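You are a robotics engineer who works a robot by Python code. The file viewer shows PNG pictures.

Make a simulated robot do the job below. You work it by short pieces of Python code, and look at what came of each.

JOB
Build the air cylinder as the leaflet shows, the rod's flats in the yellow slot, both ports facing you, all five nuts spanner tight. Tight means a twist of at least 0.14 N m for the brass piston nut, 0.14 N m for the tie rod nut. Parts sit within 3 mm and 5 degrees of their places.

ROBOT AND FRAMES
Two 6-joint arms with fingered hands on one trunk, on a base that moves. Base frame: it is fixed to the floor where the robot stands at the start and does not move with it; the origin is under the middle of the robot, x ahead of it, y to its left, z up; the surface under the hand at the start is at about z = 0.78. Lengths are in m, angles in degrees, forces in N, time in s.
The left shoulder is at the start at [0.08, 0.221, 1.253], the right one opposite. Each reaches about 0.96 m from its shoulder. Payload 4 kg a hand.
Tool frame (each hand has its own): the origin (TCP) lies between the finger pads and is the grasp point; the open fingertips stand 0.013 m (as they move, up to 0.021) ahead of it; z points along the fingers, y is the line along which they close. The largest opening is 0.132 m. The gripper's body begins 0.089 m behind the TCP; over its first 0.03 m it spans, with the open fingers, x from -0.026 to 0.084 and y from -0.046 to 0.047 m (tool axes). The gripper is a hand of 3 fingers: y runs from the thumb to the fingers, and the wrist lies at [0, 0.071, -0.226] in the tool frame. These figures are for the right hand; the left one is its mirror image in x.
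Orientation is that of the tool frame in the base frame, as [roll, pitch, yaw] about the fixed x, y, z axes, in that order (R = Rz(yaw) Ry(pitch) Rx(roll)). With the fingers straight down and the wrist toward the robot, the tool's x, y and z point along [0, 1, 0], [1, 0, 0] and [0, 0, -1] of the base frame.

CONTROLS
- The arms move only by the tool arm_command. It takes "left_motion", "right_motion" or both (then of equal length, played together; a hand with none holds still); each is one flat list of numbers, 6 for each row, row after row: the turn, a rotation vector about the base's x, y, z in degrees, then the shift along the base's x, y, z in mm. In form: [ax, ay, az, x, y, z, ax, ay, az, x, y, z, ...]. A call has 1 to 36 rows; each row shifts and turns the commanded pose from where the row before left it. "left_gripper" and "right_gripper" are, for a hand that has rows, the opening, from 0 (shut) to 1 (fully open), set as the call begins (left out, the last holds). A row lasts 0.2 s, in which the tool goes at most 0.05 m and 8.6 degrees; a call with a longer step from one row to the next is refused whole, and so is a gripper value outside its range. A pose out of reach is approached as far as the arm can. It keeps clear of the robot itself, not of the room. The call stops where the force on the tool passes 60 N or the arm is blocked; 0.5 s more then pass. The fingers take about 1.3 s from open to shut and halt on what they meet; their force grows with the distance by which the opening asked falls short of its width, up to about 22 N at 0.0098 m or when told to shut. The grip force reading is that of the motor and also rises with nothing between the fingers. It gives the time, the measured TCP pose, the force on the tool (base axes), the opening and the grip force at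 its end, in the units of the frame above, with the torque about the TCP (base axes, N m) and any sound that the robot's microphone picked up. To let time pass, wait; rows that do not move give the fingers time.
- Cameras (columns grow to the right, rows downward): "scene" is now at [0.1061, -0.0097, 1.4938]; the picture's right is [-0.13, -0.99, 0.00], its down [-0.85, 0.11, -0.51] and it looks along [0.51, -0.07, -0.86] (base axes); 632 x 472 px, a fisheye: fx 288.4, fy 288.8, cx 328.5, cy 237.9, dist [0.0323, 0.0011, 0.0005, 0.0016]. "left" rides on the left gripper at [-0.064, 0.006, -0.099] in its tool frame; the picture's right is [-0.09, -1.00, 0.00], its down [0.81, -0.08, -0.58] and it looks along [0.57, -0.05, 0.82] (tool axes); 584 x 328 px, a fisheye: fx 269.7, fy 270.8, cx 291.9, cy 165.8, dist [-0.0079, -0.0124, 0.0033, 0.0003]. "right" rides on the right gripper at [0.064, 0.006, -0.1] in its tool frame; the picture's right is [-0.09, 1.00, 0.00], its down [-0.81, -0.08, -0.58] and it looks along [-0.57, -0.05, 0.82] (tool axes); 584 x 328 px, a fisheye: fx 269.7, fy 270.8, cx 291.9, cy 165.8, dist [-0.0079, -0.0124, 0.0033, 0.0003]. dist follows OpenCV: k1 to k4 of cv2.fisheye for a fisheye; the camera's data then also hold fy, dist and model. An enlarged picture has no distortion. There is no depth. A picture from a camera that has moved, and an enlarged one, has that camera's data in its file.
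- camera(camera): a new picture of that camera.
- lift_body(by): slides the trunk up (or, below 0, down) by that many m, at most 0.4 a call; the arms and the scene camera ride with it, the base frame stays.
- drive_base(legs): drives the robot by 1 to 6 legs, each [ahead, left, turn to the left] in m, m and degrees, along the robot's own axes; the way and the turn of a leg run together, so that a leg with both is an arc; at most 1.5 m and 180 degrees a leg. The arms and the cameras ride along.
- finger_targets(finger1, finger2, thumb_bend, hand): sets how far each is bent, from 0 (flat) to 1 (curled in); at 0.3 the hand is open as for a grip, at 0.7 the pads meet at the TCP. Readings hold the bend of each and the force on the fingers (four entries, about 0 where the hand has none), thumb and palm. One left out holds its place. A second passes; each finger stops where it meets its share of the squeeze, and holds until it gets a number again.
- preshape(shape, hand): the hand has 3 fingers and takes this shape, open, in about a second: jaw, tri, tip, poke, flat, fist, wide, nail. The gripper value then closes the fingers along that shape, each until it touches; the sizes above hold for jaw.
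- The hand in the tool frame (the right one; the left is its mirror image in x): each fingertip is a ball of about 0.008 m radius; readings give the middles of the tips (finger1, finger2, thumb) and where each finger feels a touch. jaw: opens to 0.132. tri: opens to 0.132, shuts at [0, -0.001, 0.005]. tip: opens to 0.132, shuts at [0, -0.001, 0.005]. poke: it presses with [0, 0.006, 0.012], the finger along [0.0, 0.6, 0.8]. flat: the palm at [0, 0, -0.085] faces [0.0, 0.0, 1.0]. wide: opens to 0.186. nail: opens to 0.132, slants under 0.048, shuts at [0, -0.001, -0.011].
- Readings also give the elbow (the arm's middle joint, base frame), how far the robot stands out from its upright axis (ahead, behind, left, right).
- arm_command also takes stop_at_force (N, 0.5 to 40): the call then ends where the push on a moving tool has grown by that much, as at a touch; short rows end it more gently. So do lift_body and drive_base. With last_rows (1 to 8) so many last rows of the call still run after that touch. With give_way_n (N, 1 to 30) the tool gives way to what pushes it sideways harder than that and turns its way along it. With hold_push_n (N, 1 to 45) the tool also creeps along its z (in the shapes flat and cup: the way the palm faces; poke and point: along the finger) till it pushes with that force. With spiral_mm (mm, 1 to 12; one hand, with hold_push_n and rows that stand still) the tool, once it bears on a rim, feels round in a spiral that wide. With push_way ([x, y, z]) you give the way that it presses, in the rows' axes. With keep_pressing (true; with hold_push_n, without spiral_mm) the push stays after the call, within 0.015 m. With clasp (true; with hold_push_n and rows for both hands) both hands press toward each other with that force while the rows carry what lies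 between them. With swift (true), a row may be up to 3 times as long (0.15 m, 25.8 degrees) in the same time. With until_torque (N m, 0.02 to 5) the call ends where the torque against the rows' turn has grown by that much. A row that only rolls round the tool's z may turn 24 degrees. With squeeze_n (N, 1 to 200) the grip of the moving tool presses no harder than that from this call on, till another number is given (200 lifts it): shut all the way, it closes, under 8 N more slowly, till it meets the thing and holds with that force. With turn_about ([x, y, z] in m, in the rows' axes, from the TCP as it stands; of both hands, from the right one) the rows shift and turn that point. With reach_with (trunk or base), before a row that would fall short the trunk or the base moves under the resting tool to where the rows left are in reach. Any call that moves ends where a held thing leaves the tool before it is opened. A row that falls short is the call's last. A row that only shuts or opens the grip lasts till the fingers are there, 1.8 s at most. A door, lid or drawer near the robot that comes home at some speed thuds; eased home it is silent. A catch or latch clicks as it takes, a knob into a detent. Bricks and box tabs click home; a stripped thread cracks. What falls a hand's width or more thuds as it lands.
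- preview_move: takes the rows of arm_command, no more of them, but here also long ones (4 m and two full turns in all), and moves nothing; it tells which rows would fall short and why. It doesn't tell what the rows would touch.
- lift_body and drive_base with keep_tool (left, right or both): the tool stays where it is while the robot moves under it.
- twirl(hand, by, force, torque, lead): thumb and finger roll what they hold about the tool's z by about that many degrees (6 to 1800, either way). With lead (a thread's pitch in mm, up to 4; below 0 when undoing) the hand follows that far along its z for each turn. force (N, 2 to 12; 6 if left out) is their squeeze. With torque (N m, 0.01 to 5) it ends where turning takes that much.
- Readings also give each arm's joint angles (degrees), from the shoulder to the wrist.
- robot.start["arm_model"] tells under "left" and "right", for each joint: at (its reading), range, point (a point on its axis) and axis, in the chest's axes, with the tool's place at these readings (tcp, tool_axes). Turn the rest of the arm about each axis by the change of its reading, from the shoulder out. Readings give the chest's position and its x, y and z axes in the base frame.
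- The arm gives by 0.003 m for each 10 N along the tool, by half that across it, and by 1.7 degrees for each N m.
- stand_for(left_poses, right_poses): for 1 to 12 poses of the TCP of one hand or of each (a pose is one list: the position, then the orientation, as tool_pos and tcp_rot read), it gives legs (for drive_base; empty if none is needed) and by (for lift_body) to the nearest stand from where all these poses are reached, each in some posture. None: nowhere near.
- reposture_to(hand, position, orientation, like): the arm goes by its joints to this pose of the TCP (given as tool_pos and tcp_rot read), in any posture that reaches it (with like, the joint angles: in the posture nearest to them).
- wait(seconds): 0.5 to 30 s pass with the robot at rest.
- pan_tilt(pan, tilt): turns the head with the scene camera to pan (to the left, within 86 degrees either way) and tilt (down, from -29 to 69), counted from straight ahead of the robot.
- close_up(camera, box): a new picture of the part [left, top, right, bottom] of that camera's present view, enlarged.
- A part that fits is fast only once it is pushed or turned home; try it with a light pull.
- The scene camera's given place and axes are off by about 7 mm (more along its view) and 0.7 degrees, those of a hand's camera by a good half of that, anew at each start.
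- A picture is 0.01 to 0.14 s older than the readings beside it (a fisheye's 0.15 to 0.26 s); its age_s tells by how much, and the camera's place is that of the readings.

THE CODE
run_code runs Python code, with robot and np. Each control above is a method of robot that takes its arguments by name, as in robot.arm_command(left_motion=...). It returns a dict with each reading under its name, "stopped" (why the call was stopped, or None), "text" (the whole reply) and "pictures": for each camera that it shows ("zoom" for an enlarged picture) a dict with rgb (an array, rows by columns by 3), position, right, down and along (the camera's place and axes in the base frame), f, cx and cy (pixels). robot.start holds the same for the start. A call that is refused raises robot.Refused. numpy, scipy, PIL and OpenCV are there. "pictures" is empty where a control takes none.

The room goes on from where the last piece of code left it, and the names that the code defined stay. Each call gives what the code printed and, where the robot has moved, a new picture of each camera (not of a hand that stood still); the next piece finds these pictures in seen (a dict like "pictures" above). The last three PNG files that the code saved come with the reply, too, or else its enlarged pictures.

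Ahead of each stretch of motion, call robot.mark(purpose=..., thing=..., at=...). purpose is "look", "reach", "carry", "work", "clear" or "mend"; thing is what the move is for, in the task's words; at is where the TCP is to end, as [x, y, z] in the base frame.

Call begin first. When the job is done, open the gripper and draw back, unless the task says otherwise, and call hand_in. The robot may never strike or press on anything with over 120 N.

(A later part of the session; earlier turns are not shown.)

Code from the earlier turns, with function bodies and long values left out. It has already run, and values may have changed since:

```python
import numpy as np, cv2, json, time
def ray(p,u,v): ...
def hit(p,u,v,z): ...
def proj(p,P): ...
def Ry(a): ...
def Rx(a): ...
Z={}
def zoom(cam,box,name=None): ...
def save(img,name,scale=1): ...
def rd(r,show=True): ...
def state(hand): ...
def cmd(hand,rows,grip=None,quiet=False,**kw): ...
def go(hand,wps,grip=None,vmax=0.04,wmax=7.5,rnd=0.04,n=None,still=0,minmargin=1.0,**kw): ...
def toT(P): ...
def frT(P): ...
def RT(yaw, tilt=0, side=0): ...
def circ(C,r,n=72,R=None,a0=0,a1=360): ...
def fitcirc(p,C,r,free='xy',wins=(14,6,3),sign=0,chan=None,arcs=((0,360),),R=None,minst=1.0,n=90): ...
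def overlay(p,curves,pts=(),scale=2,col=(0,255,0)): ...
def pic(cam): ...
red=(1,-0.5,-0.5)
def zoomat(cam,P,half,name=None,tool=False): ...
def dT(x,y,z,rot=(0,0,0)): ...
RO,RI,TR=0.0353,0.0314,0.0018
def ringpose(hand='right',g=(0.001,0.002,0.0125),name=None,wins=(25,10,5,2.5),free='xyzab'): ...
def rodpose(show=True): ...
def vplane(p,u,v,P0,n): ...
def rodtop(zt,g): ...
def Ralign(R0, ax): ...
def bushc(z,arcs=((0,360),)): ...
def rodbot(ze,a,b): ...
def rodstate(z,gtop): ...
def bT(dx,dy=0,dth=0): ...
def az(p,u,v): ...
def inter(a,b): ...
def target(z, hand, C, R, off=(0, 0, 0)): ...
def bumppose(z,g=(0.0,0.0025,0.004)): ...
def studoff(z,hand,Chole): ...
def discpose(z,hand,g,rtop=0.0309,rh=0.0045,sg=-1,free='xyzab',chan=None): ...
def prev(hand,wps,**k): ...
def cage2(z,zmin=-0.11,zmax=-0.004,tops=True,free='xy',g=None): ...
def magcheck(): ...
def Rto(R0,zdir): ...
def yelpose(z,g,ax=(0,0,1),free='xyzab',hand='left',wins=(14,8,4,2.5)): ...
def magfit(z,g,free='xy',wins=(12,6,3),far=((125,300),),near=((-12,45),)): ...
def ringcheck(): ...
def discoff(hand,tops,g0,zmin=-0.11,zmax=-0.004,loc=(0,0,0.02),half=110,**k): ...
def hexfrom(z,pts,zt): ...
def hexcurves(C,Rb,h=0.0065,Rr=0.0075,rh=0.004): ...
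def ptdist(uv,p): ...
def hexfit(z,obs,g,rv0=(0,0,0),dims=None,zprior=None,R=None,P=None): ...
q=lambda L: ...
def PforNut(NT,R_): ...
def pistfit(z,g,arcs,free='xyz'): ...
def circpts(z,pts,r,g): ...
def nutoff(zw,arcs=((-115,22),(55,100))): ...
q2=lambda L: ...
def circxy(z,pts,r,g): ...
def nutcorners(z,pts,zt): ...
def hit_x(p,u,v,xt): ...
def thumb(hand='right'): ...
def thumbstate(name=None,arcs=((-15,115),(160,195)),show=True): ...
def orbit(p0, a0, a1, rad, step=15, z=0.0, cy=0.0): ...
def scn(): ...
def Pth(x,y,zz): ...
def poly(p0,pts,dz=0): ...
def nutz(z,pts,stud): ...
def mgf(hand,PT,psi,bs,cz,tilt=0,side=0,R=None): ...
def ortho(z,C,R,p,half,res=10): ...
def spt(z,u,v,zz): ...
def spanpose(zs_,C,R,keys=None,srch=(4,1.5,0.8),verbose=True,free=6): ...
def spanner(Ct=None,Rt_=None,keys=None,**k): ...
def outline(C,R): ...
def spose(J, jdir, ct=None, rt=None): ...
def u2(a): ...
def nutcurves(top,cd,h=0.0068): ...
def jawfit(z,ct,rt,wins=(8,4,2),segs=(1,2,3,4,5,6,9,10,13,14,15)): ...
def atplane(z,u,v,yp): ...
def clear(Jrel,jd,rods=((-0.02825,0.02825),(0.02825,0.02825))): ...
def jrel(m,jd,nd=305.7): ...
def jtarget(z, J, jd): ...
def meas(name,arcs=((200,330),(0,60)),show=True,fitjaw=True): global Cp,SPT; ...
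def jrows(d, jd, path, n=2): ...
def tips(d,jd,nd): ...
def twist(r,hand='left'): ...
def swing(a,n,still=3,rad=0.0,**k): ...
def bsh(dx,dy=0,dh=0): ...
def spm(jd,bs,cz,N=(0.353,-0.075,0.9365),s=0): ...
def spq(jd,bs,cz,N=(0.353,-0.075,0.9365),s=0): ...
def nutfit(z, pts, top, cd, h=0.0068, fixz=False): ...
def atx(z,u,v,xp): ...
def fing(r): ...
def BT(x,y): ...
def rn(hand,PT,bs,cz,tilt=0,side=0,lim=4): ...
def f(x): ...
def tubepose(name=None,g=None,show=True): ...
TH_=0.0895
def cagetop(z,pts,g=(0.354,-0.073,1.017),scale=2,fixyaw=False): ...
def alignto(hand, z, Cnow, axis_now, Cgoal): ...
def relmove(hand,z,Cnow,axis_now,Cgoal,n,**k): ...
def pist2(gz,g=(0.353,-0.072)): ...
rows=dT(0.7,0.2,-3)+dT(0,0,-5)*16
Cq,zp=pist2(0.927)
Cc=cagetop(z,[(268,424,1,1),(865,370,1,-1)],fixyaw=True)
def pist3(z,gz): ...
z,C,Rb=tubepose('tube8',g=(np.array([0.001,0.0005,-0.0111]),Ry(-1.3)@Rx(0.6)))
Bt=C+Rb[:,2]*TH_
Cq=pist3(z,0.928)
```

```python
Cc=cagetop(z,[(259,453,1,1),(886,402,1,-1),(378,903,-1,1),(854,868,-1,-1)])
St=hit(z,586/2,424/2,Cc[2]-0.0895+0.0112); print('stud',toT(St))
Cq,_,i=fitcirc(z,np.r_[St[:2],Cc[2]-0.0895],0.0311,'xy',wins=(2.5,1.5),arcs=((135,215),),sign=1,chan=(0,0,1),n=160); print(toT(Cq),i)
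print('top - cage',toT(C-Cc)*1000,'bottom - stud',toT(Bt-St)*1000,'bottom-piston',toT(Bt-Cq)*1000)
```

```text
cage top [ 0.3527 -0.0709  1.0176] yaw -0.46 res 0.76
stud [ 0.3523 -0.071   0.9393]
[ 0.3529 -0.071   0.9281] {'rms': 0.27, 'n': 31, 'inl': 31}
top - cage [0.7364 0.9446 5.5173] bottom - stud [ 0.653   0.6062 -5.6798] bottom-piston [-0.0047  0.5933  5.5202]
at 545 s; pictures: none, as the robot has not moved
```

```python
robot.mark(purpose="work",thing="tube over the piston",at=frT([0.354,-0.072,0.962]).tolist())
r=cmd('right',dT(-0.2,-0.6,-1.5)+dT(0,0,-2)*12,stop_at_force=4)
z,C,Rb=tubepose('tube9',g=(np.array([0.0013,0.0004,-0.0115]),Ry(-1.3)@Rx(0.5)))
```

```text
t 548.1 stopped: None | right pos [0.3428, -0.1185, 0.984] rot [179.2, -0.9, -7.6] F [-0.6, -0.2, -1.5] M [-0.03, -0.02, -0.02] open 0.0629 grip 12.2 ff [6.0, 6.2, 0.1, 0.1, 11.9, 0.0] q [-37.8, -19.5, 0.0, 117.3, 30.8, -73.0, 125.0]
   > right_touch: [[0.0105, 0.0343, 0.0005], [-0.0102, 0.0337, -0.0009], [-0.0001, -0.0328, -0.0025]]
   > right joints allow a turn about the tool's z of: [30.0, -60.0]
   > stops so far: 1
tube in tool [  1.1   0.5 -11. ] axis [-0.025 -0.011  1.   ] bottom [ 0.3513 -0.074   0.9058] axis bench [-0.009 -0.003 -1.   ] {'med': 0.59, 'n': 156, 'inl': 106}
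at 548 s; pictures: scene, right, a.png
```

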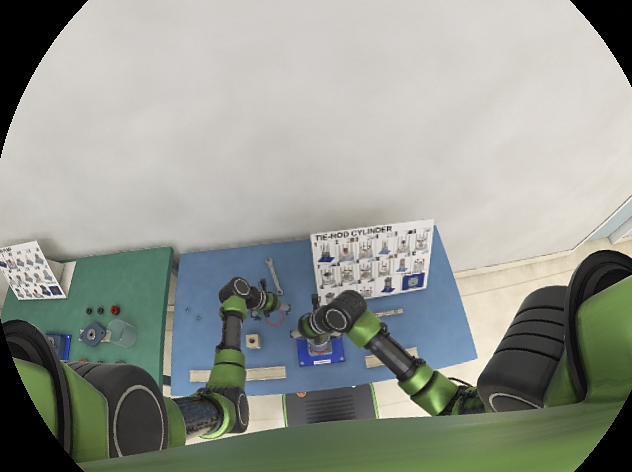

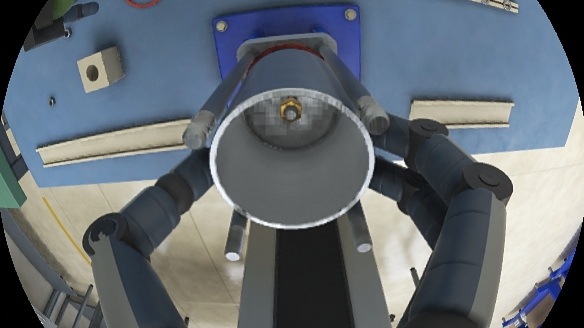

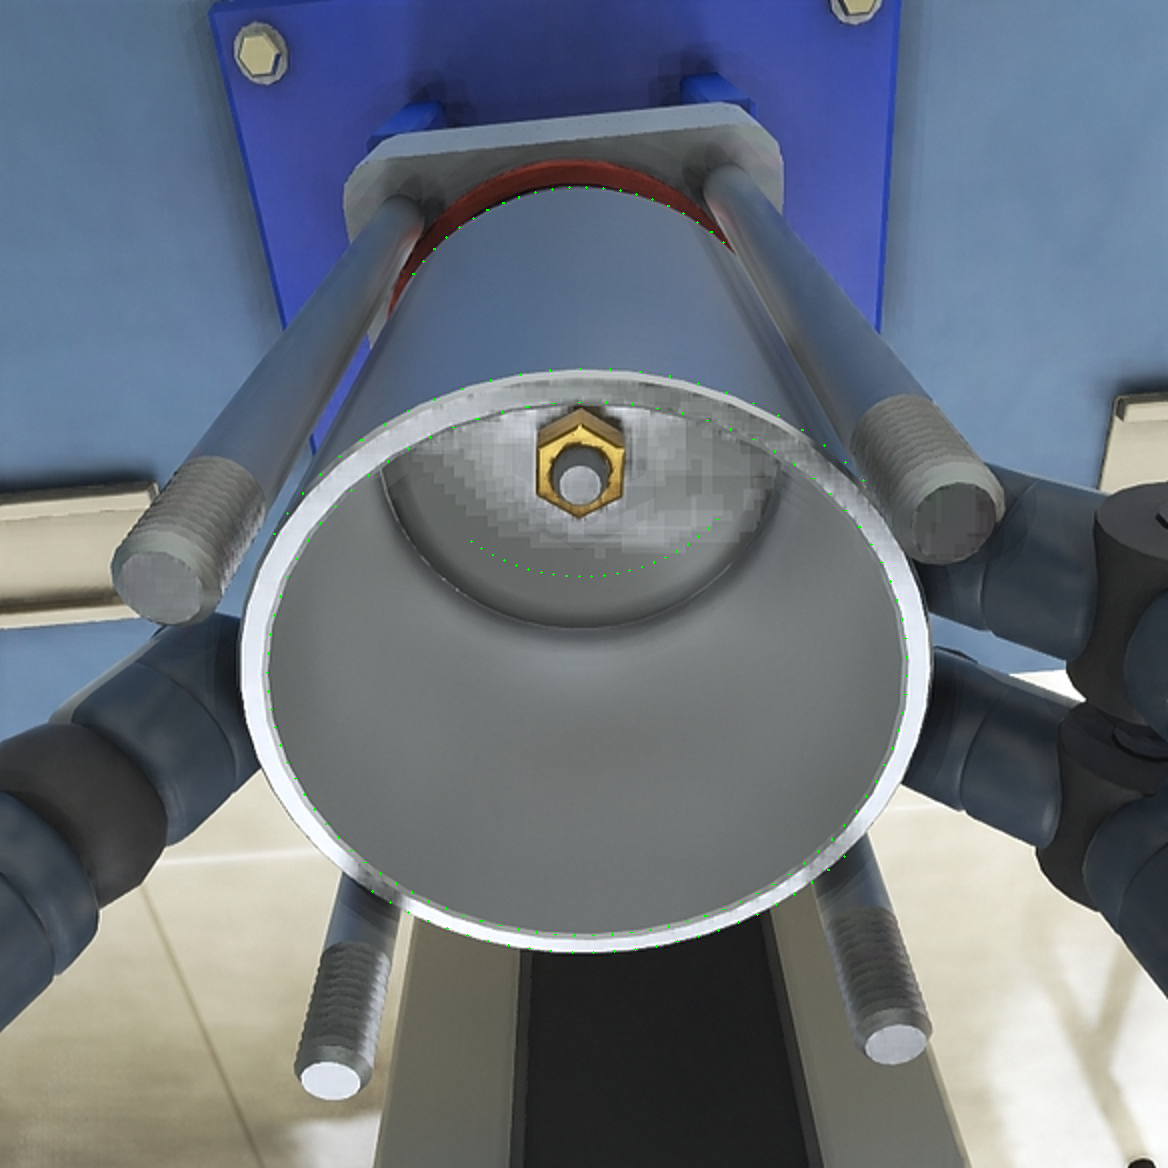

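```python
Cc=cagetop(z,[(160,589,1,1),(953,522,1,-1),(331,1080,-1,1),(896,1044,-1,-1)])
Bt=C+Rb[:,2]*TH_; dd=toT(Bt-Cc)*1000; print('top',toT(C-Cc)*1000,'bottom',dd)
r=cmd('right',dT(-dd[0]*0.7,-dd[1]*0.7,-3)+dT(0,0,-3)*4+dT(0,0,-1.5)*10,stop_at_force=4)
z,C,Rb=tubepose('tube10',g=(np.array([0.0011,0.0004,-0.0112]),Ry(-1.3)@Rx(0.5)))
```

```text
cage top [ 0.3517 -0.0732  1.0156] yaw -0.2 res 0.44
top [  0.416   -0.5362 -20.2173] bottom [  -0.3731   -0.8425 -109.7133]
t 550.9 stopped: stopped in row 12 (right hand): the force on the tool changed by as much as was asked; the commanded pose now lies on the row's line, as far along as the tool got | right pos [0.3433, -0.1182, 0.9645] rot [179.2, -0.9, -7.6] F [-0.5, -1.0, 0.5] M [-0.01, 0.04, 0.01] open 0.0627 grip 12.3 ff [6.3, 6.0, 0.0, 0.0, 11.5, 0.0] q [-38.0, -19.4, 0.0, 113.8, 31.4, -70.0, 123.2]
   > right_touch: [[0.0105, 0.0339, -0.0003], [-0.0107, 0.0338, -0.0015], [0.0007, -0.0328, -0.0022]]
   > right joints allow a turn about the tool's z of: [30.0, -70.0]
   > stops so far: 1
   > stopped in row 12 (right hand): the force on the tool changed by as much as was asked; the commanded pose now lies on the row's line, as far along as the tool got
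tube in tool [  1.3   0.5 -12. ] axis [-0.023 -0.01   1.   ] bottom [ 0.3524 -0.0721  0.8863] axis bench [-0.006 -0.004 -1.   ] {'med': 0.4, 'n': 153, 'inl': 118}
at 551 s; pictures: scene, right, a.png
```

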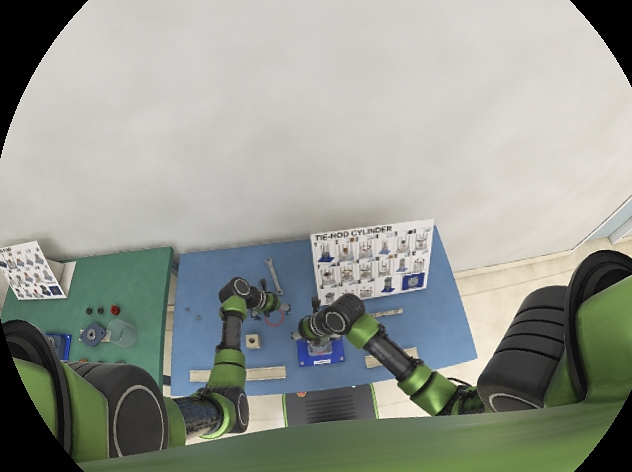

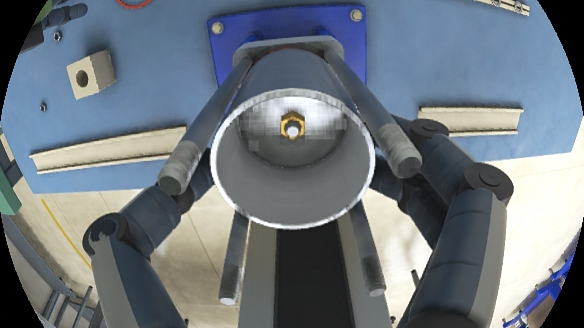

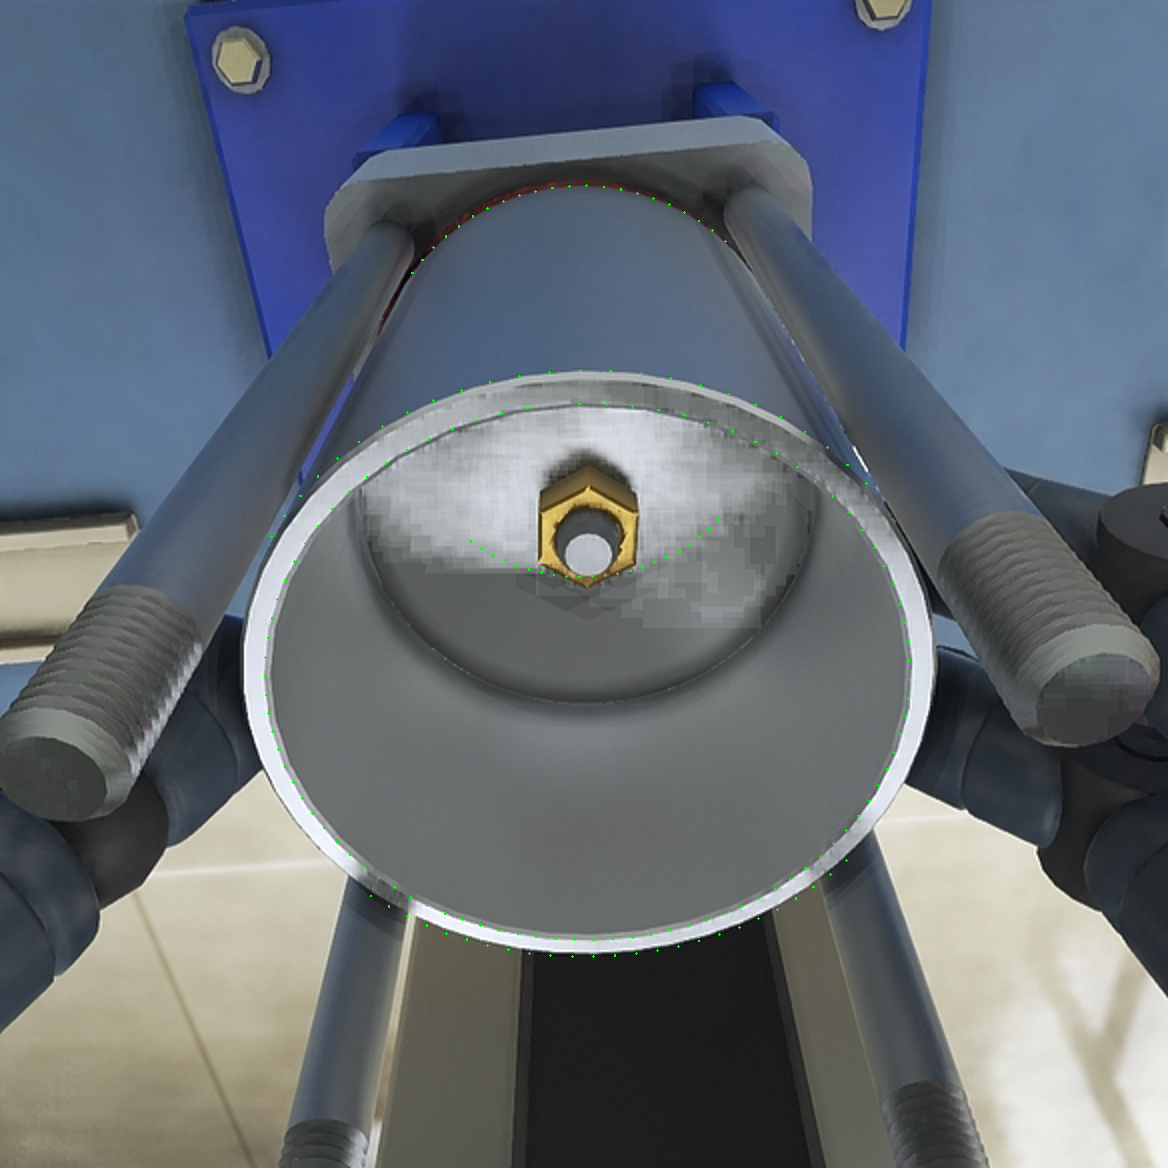

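```python
zp=zoomat('right',frT([0.385,-0.072,0.885]),28,'tube10p'); save(zp,'a.png',1.5)
z=Z['tube10']; Cc=cagetop(z,[(52,778,1,1),(1093,698,1,-1)],fixyaw=True)
print('tube top - rod tops',toT(C-Cc)*1000)
print([k for k in Z if k.startswith(('r1','l1','r2','l2','r3','l3'))])
```

```text
cage top [ 0.3525 -0.0721  1.0172] yaw -0.36 res 0.08
tube top - rod tops [  0.4947   0.3612 -41.3956]
['l1_cap', 'r1_leaf', 'l2', 'l3_bush', 'l3_leaf', 'l3_col', 'r3_wall', 'r10_mag', 'r11_mag', 'r12_oring', 'r12_brass', 'r12_bump', 'l12_hand', 'r13_oring', 'r13_brass', 'r13_rack', 'r13_cord', 'r14_bush', 'r15_bush', 'r16_bush', 'r17_fix', 'r17_spig', 'l17_fix', 'l17_cap', 'l17_rod', 'l17_yel', 'l17_span', 'r18_all', 'r18_spig', 'r18_BL', 'r18_BR', 'r19', 'r20', 'r21', 'r22', 'r23', 'r24_ring', 'r24_spig', 'r25', 'l26_rod', 'l26_top', 'l26_blk', 'r26_rod', 'l27', 'l27_top', 'l28_end', 'r28_end', 'l28', 'l29', 'r29', 'l30', 'l31', 'l32', 'l33', 'l34', 'l35', 'l36', 'l37', 'l38', 'l39', 'r100', 'r101', 'r102', 'r103', 'r104', 'r105', 'r107', 'r108', 'r109', 'r110', 'r111', 'r112']
at 551 s; pictures: a.png
```

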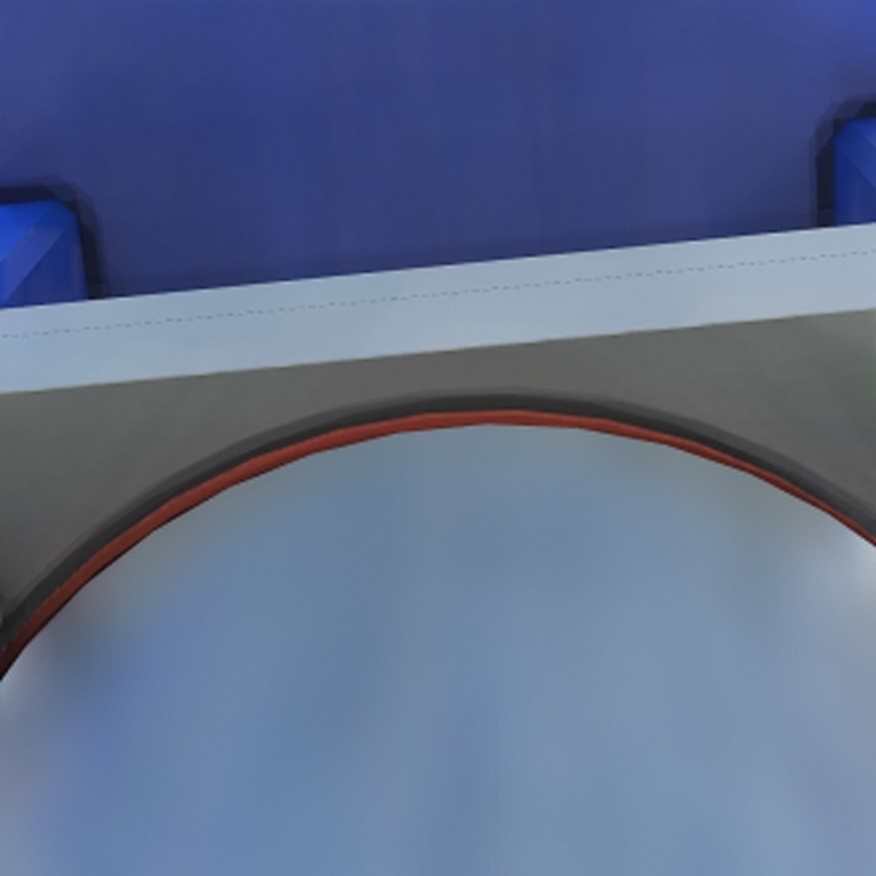

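```python
p=pic('left'); print(proj(p,frT([0.353,-0.073,0.885])))
zl=zoom('left',[440,268,560,328],'tube_side'); save(zl,'a.png',1.5)
```

```text
[460.0356 334.528 ]
at 551 s; pictures: a.png
```

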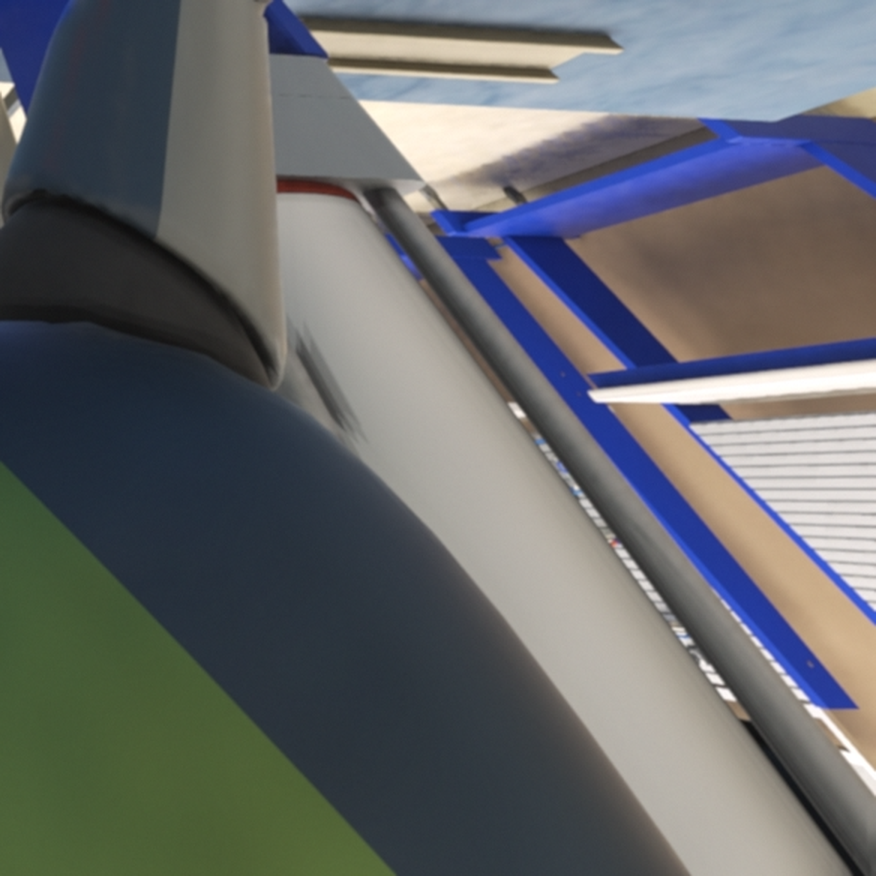

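```python
Pp=hit(zl,325/1.5,190/1.5,0.885); d_=ray(zl,325/1.5,190/1.5); u,v=proj(p,np.array(zl['position'])+d_*0.2); print(u,v)
zl2=zoom('left',[u-14,v-14,u+14,v+14],'tube_side2'); save(zl2,'a.png',1.5); print(zl2['f'])
```

```text
489.97421712112896 316.5093354013607
Traceback (most recent call last):
  File "code291", line 2, in <module>
    zl2=zoom('left',[u-14,v-14,u+14,v+14],'tube_side2'); save(zl2,'a.png',1.5); print(zl2['f'])
  File "code8", line 5, in zoom
    r=robot.close_up(camera=cam,box=[float(b) for b in box]); z=r['pictures']['zoom']
Refused: 330.5093354013607 is not a number from 0 to 328
at 551 s; pictures: none, as the robot has not moved
```

```python
zl2=zoom('left',[u-11,v-11,u+11,v+11],'tube_side2'); save(zl2,'a.png',1.5); print(zl2['f'],toT(zl2['position']))
```

```text
2178.6 [0.5443 0.0836 0.9345]
at 551 s; pictures: a.png
```

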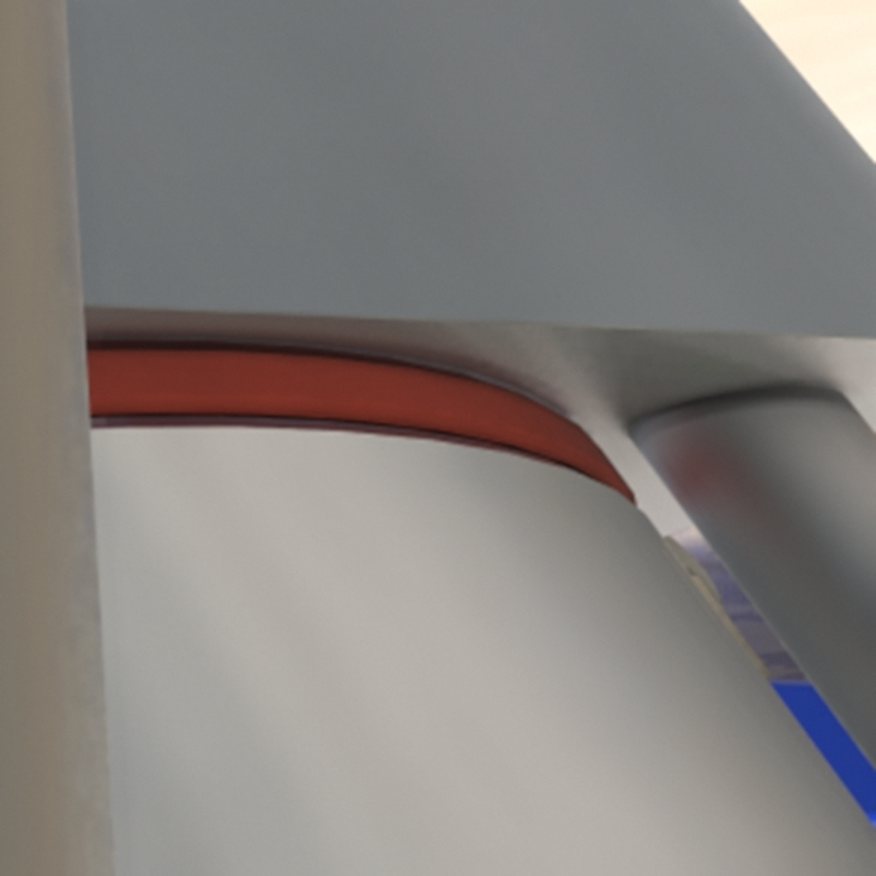

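```python
robot.mark(purpose="clear",thing="tube",at=frT([0.434,-0.30,0.90]).tolist())
r=cmd('right',[0.0]*6,grip=0.64,squeeze_n=200)
Pr=toT(state('right')[0])
wr=[(frT([Pr[0],Pr[1],1.065]),RT(0)),(frT([0.42,-0.24,1.06]),RT(-12)),(frT([0.434,-0.30,0.90]),RT(0))]
print(prev('right',wr,vmax=0.035,rnd=0.03))
r=go('right',wr,vmax=0.035,rnd=0.03)
robot.mark(purpose="reach",thing="second red ring",at=frT([0.48,0.077,0.796]).tolist())
r=rd(robot.preshape(shape='jaw',hand='left'))
zr=zoomat('left',frT([0.478,0.077,0.782]),75,'ring2'); 
Cr,_,i=fitcirc(zr,frT([0.478,0.077,0.7822]),RO,'xy',wins=(30,12,5),sign=-1,chan=red,minst=3); Cr,rr_,i=fitcirc(zr,Cr,RO,'xyr',wins=(4,2.5),sign=-1,chan=red,minst=3); print(toT(Cr),rr_,i,RO,RI,TR)
save(overlay(zr,[circ(Cr,rr_)],scale=1),'a.png')
```

```text
t 552.2 stopped: None | right pos [0.3433, -0.118, 0.9647] rot [179.3, -1.1, -7.5] F [-0.4, 0.0, -0.4] M [0.01, -0.02, -0.03] open 0.0834 grip 0.0 ff [0.0, 0.1, 0.0, 0.0, 0.1, 0.0] q [-38.0, -19.4, 0.0, 113.8, 31.3, -70.0, 123.3]
   > left_mean force: [-0.02, 0.17, 0.03]
   > right_mean force: [-0.28, -0.15, -0.04]
   > right joints allow a turn about the tool's z of: [30.0, -70.0]
   > stops so far: 1
((np.float64(15.7), np.float64(7.5), array([ 14., -12.,   0.,  97.,  39., -95.,  76.])), 14, 'every row is in reach')
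t 555.6 stopped: None | right pos [0.3887, -0.3544, 0.8982] rot [-180.0, -0.2, -7.4] F [0.0, -0.2, -0.2] M [0.0, -0.03, 0.03] open 0.0836 grip 0.1 ff [0.1, 0.1, 0.0, 0.0, 0.0, 0.1] q [15.0, -12.9, 0.0, 97.5, 38.7, -95.1, 74.9]
   > right joints allow a turn about the tool's z of: [80.0, -40.0]
   > stops so far: 1
t 556.5 stopped: None
[0.4835 0.0816 0.7822] 0.035790368092307526 {'rms': 0.14, 'n': 90, 'inl': 90} 0.0353 0.0314 0.0018
at 557 s; pictures: scene, right, left, a.png
```

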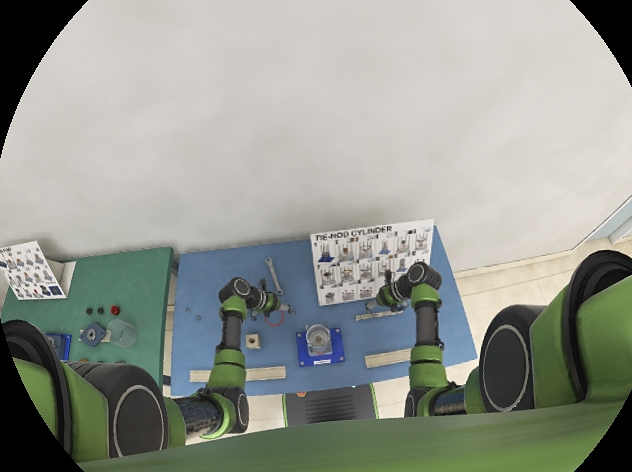

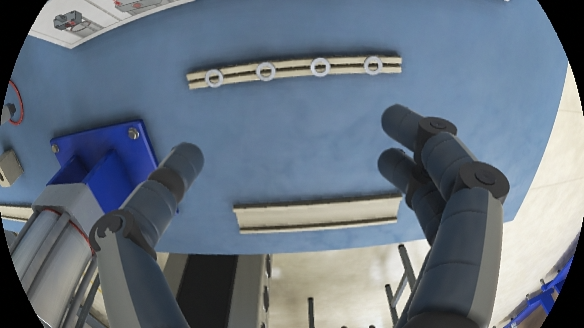

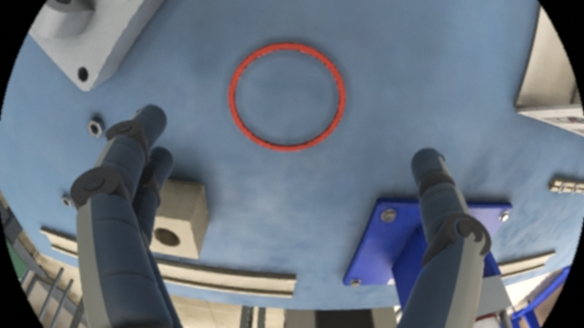

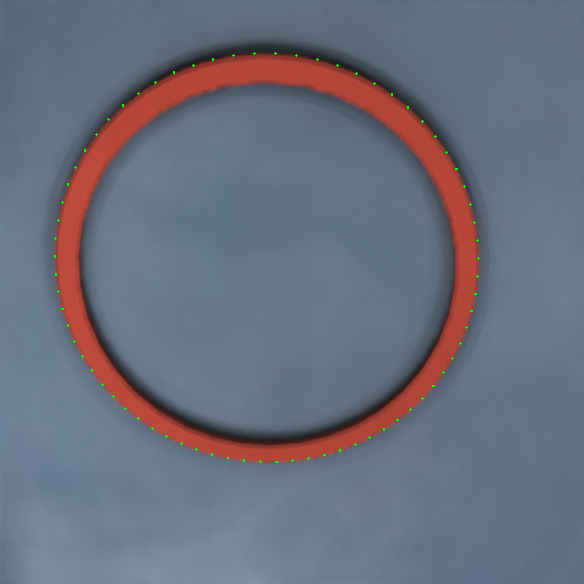

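```python
Cr,_,i=fitcirc(zr,Cr,RO+0.0001,'xyz',wins=(4,2.5),sign=-1,chan=red,minst=3); print(toT(Cr))
Rg=RT(180); Pg=target(zr,'left',Cr,Rg,(0,0.001,0.017)); print(toT(Pg)); Pg[2]=0.7985
r=go('left',[(Pg,Rg)],grip=0.56,vmax=0.008)
r=cmd('left',[0.0]*6*4,hold_push_n=6)
z,C,Rb,cv=ringpose('left',(0,0.001,0.0128),'ring2b'); save(overlay(z,cv,scale=1),'a.png'); print(r['left_fingertips'])
```

```text
[0.4842 0.0816 0.7839]
[0.4873 0.0818 0.7992]
t 558.3 stopped: None | left pos [0.4937, 0.0159, 0.7994] rot [179.8, -0.3, 172.5] F [-0.4, 0.3, -0.5] M [0.02, 0.01, 0.0] open 0.0747 grip 0.2 ff [0.1, 0.1, 0.0, 0.0, 0.0, 0.0] q [0.9, 0.0, 0.0, 67.2, 41.8, -73.5, 74.2]
   > left joints allow a turn about the tool's z of: [270.0, -70.0]
   > stops so far: 1
t 559.4 stopped: None | left pos [0.4927, 0.0158, 0.7927] rot [179.7, -0.1, 172.3] F [-0.6, 0.7, 7.7] M [0.03, 0.04, 0.03] open 0.0749 grip 0.2 ff [2.6, 1.8, 0.0, 0.0, 3.3, 0.0] q [1.0, 0.6, 0.0, 65.5, 42.0, -72.6, 73.4]
   > left_mean force: [-0.01, 0.19, 1.89]
   > left_touch: [[-0.0124, 0.0463, 0.0143], [0.011, 0.0463, 0.0151], [-0.0009, -0.0507, 0.0144]]
   > right_mean force: [0.11, -0.3, 0.04]
   > left joints allow a turn about the tool's z of: [270.0, -70.0]
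   > stops so far: 1
ring in tool [-0.0002  0.0012  0.0116] axis [-0.0057 -0.004   1.    ] z 0.7836 {'med': 0.44, 'n': 92, 'inl': 64}
[[-0.0122, 0.0452, 0.0047], [0.0112, 0.0451, 0.0056], [0.0002, -0.0464, 0.0041]]
at 559 s; pictures: scene, left, a.png
```

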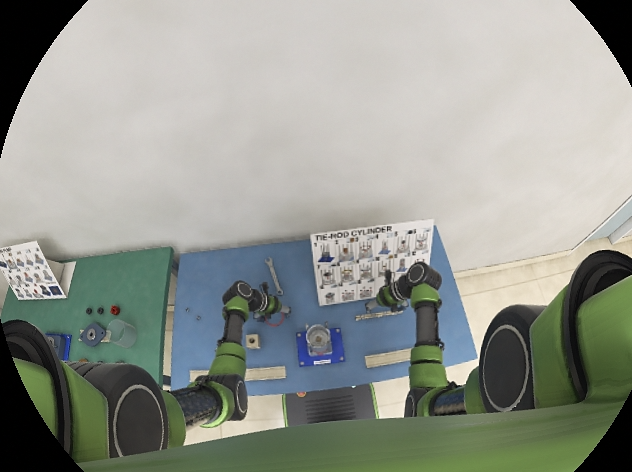

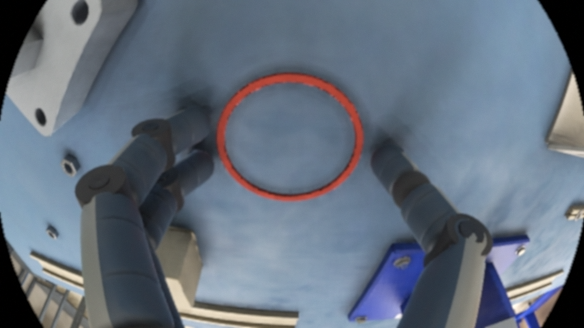

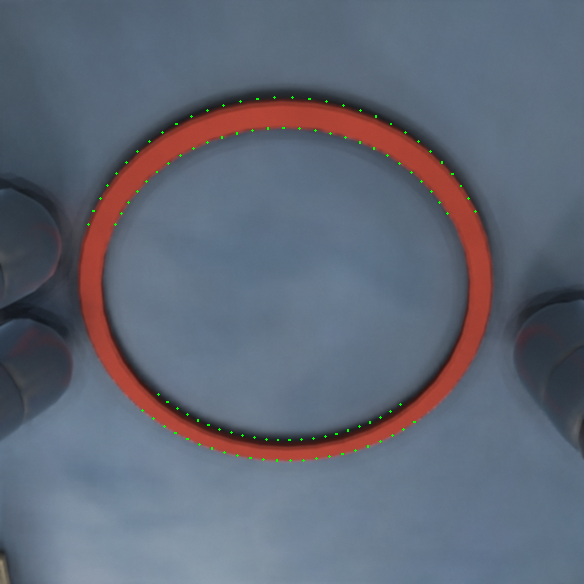

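```python
r=cmd('left',[0.0]*6*4,grip=0,squeeze_n=6,hold_push_n=6); print(r['left_fingertips'])
r=cmd('left',dT(0,0,1)*5+dT(0,0,2)*2); print(r['left_fingertips'])
z,C,Rb,cv=ringpose('left',(0,0.001,0.0128),'ring2c'); save(overlay(z,cv,scale=2),'a.png')
```

```text
t 560.9 stopped: None | left pos [0.4934, 0.0171, 0.7945] rot [179.8, -0.1, 172.3] F [-0.3, 1.9, 5.6] M [0.01, 0.02, 0.01] open 0.0533 grip 0.1 ff [2.0, 2.3, 0.1, 0.0, 3.3, 0.0] q [1.0, 0.6, 0.0, 65.5, 42.1, -72.7, 73.4]
   > left_mean force: [-0.23, 0.67, 6.35]
   > left_touch: [[-0.0109, 0.0315, 0.0124], [0.0112, 0.0326, 0.0126], [-0.0012, -0.0371, 0.0125]]
   > right_mean force: [-0.17, -0.04, 0.21]
   > left joints allow a turn about the tool's z of: [270.0, -70.0]
   > stops so far: 1
[[-0.0122, 0.0336, 0.0051], [0.0117, 0.0341, 0.005], [0.0001, -0.0368, 0.0041]]
t 562.6 stopped: None | left pos [0.491, 0.017, 0.8008] rot [179.6, -0.4, 172.4] F [0.0, -0.4, 0.2] M [0.03, -0.02, 0.0] open 0.0484 grip 5.5 ff [3.1, 3.7, 0.1, 0.1, 6.6, 0.0] q [1.0, -0.2, 0.0, 67.6, 41.7, -73.8, 74.4]
   > left_touch: [[-0.0082, 0.0329, 0.0144], [0.0077, 0.0344, 0.0154], [-0.0011, -0.0355, 0.0135]]
   > left joints allow a turn about the tool's z of: [270.0, -70.0]
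   > stops so far: 1
[[-0.012, 0.0331, 0.0058], [0.0124, 0.0351, 0.0063], [0.0, -0.0331, 0.0035]]
ring in tool [ 0.0005 -0.0005  0.0127] axis [-0.0159 -0.0041  0.9999] z 0.7894 {'med': 0.54, 'n': 100, 'inl': 72}
at 563 s; pictures: scene, left, a.png
```

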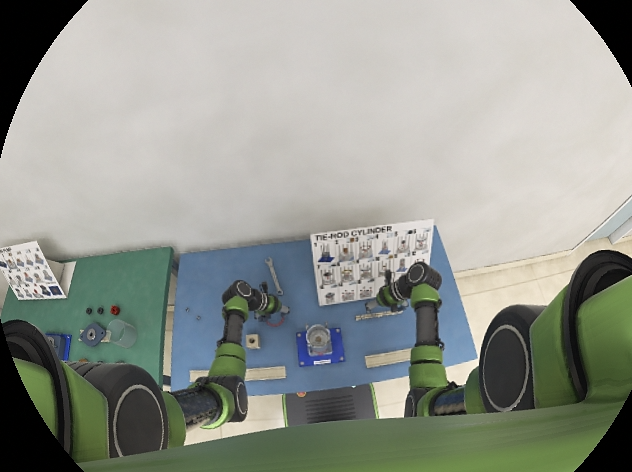

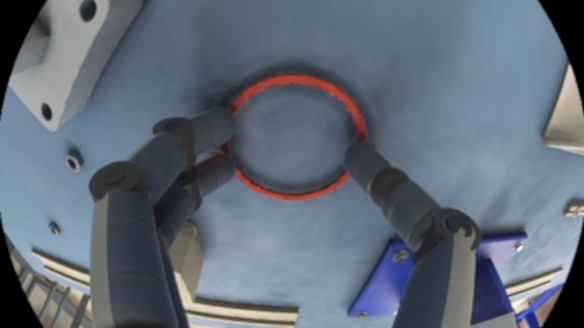

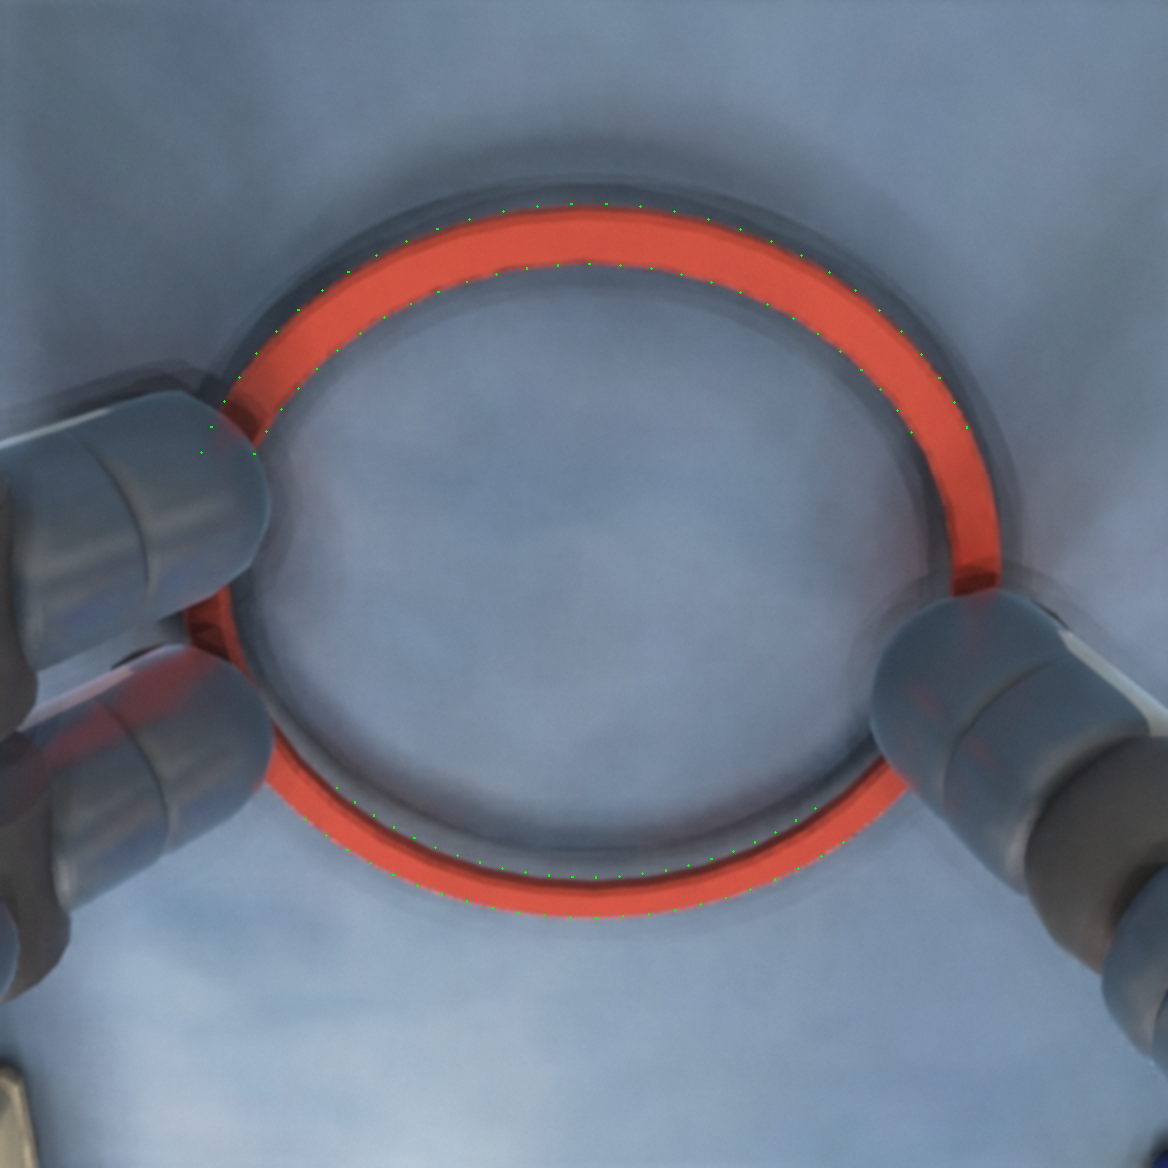

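```python
robot.mark(purpose="carry",thing="second red ring",at=frT([0.355,-0.075,0.992]).tolist())
P0,R0=state('left')
wl=[(P0+[0,0,0.06],R0),(frT([0.44,0.03,1.05]),RT(180)),(frT([0.355,-0.075,1.047]),RT(180))]
print(prev('left',wl,vmax=0.022,rnd=0.04))
r=go('left',wl,vmax=0.022,rnd=0.04)
z,C,Rb,cv=ringpose('left',(0.0005,-0.0005,0.0127),'ring2d'); save(overlay(z,cv,scale=2),'a.png')
```

```text
((np.float64(17.0), np.float64(5.7), array([-36., -18.,   0., 126.,  32., -84., 129.])), 19, 'every row is in reach')
t 566.9 stopped: None | left pos [0.3445, -0.1218, 1.0476] rot [-179.9, 0.3, 172.4] F [-0.2, 0.0, 0.5] M [0.01, 0.02, -0.01] open 0.0484 grip 5.5 ff [3.2, 3.3, 0.1, 0.0, 6.6, 0.0] q [-35.5, -18.2, 0.0, 126.8, 31.8, -83.5, 128.7]
   > left_touch: [[-0.007, 0.0337, 0.014], [0.0064, 0.0342, 0.0153], [-0.0028, -0.0356, 0.0136]]
   > left joints allow a turn about the tool's z of: [50.0, -30.0]
   > stops so far: 1
ring in tool [ 0.0005 -0.0006  0.013 ] axis [-0.0112 -0.0024  0.9999] z 1.0358 {'med': 0.45, 'n': 103, 'inl': 78}
at 567 s; pictures: scene, left, a.png
```

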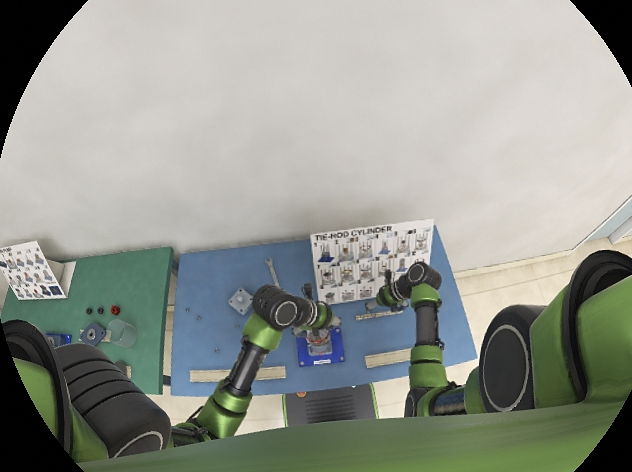

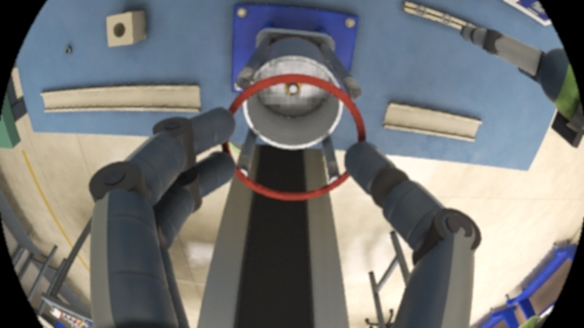

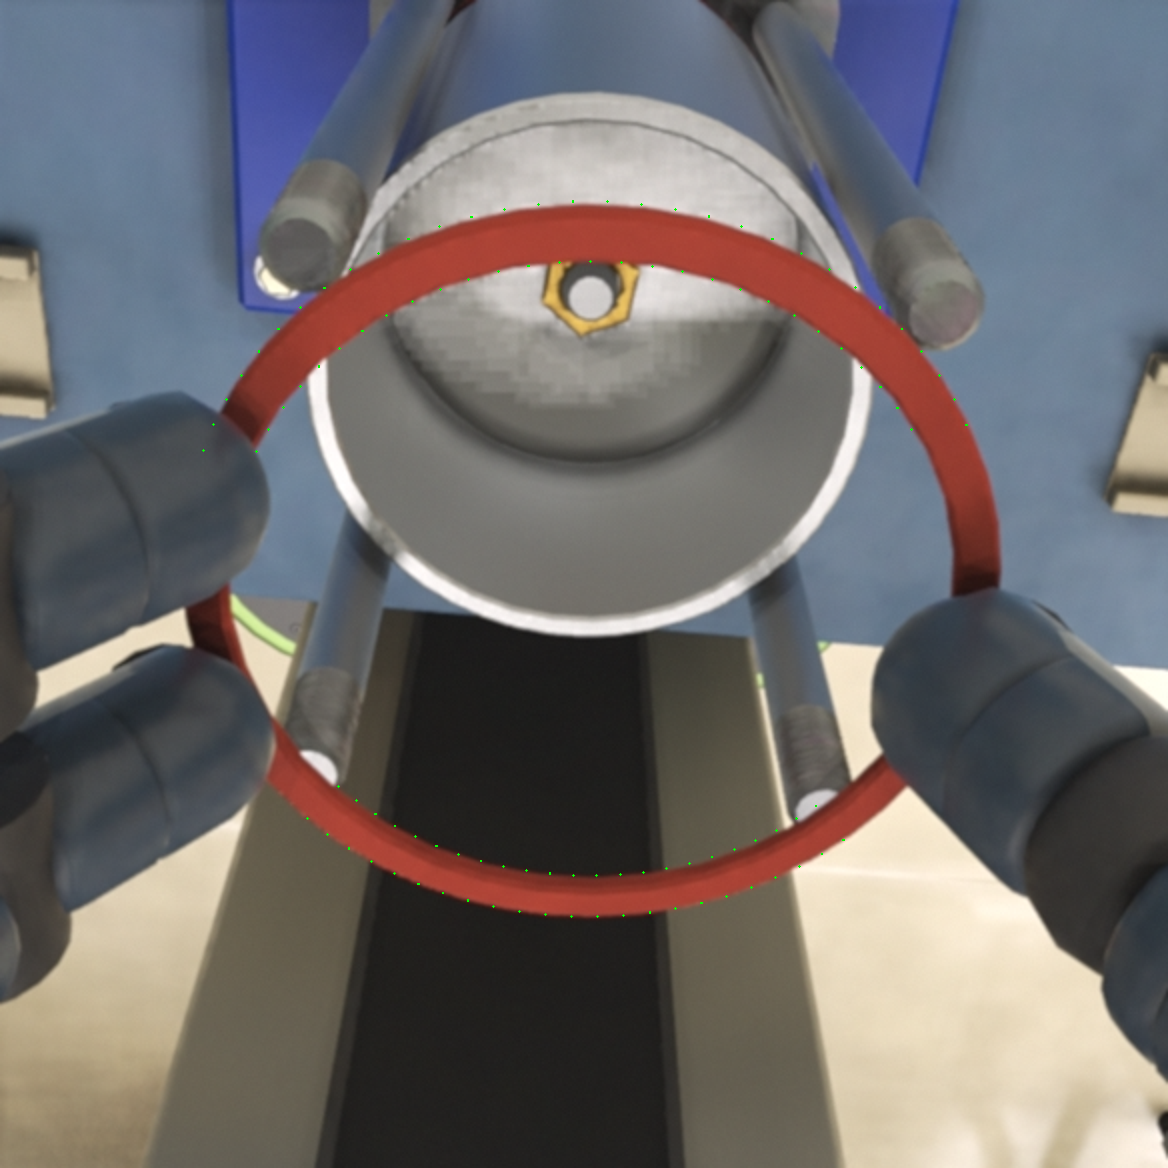

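```python
Cc=cagetop(z,[(299,250,1,1),(944,313,1,-1),(311,770,-1,1),(820,808,-1,-1)])
def tuberim(z,g,arcs=((-45,35),(95,250)),free='xyz'):
    Ct,_,i=fitcirc(z,g,0.0344,'xy',wins=(10,5),arcs=arcs,sign=-1,chan=(1,0.3,0),n=160); Ct,_,i=fitcirc(z,Ct,0.0344,free,wins=(4,2),arcs=arcs,sign=-1,chan=(1,0.3,0),n=160); print('rim',toT(Ct),i); return Ct
Ct=tuberim(z,Cc-[0,0,0.0415])
print('ring - cage',toT(C-Cc)*1000,'axis',toT(Rb[:,2]))
```

```text
cage top [ 0.351  -0.0765  1.0182] yaw -0.3 res 1.69
rim [ 0.3516 -0.0764  0.9762] {'rms': 0.24, 'n': 101, 'inl': 101}
ring - cage [ 3.9945  0.9102 17.5323] axis [ 0.0162 -0.0064 -0.9998]
at 567 s; pictures: none, as the robot has not moved
```

```python
goal=(Cc+np.r_[Ct[:2],Cc[2]])/2+[0,0,0.0065]
r=relmove('left',z,C,Rb[:,2],goal,4,front=True)
z,C,Rb,cv=ringpose('left',(0.0005,-0.0006,0.013),'ring2e'); save(overlay(z,cv,scale=2),'a.png')
Ct=tuberim(z,Ct,arcs=((-45,35),(115,230))); print('ring - rim',toT(C-Ct)*1000,'axis',toT(Rb[:,2]))
```

```text
t 568.0 stopped: None | left pos [0.3416, -0.1216, 1.0358] rot [-179.8, -0.4, 172.4] F [0.3, 1.3, 0.0] M [0.03, -0.05, 0.04] open 0.0484 grip 6.1 ff [3.2, 3.4, 0.1, 0.0, 6.7, 0.0] q [-36.0, -18.6, 0.0, 125.1, 32.0, -81.8, 128.4]
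   > left_touch: [[-0.0072, 0.0336, 0.0139], [0.0069, 0.0338, 0.0157], [-0.0028, -0.0352, 0.0144]]
   > left joints allow a turn about the tool's z of: [50.0, -30.0]
   > stops so far: 1
ring in tool [ 0.0005 -0.0006  0.0132] axis [-0.009   0.0004  1.    ] z 1.0243 {'med': 0.37, 'n': 100, 'inl': 79}
rim [ 0.3528 -0.0767  0.9772] {'rms': 0.64, 'n': 20, 'inl': 15}
ring - rim [-1.4176 -0.3523 47.1503] axis [ 0.0043 -0.0012 -1.    ]
at 568 s; pictures: scene, left, a.png
```

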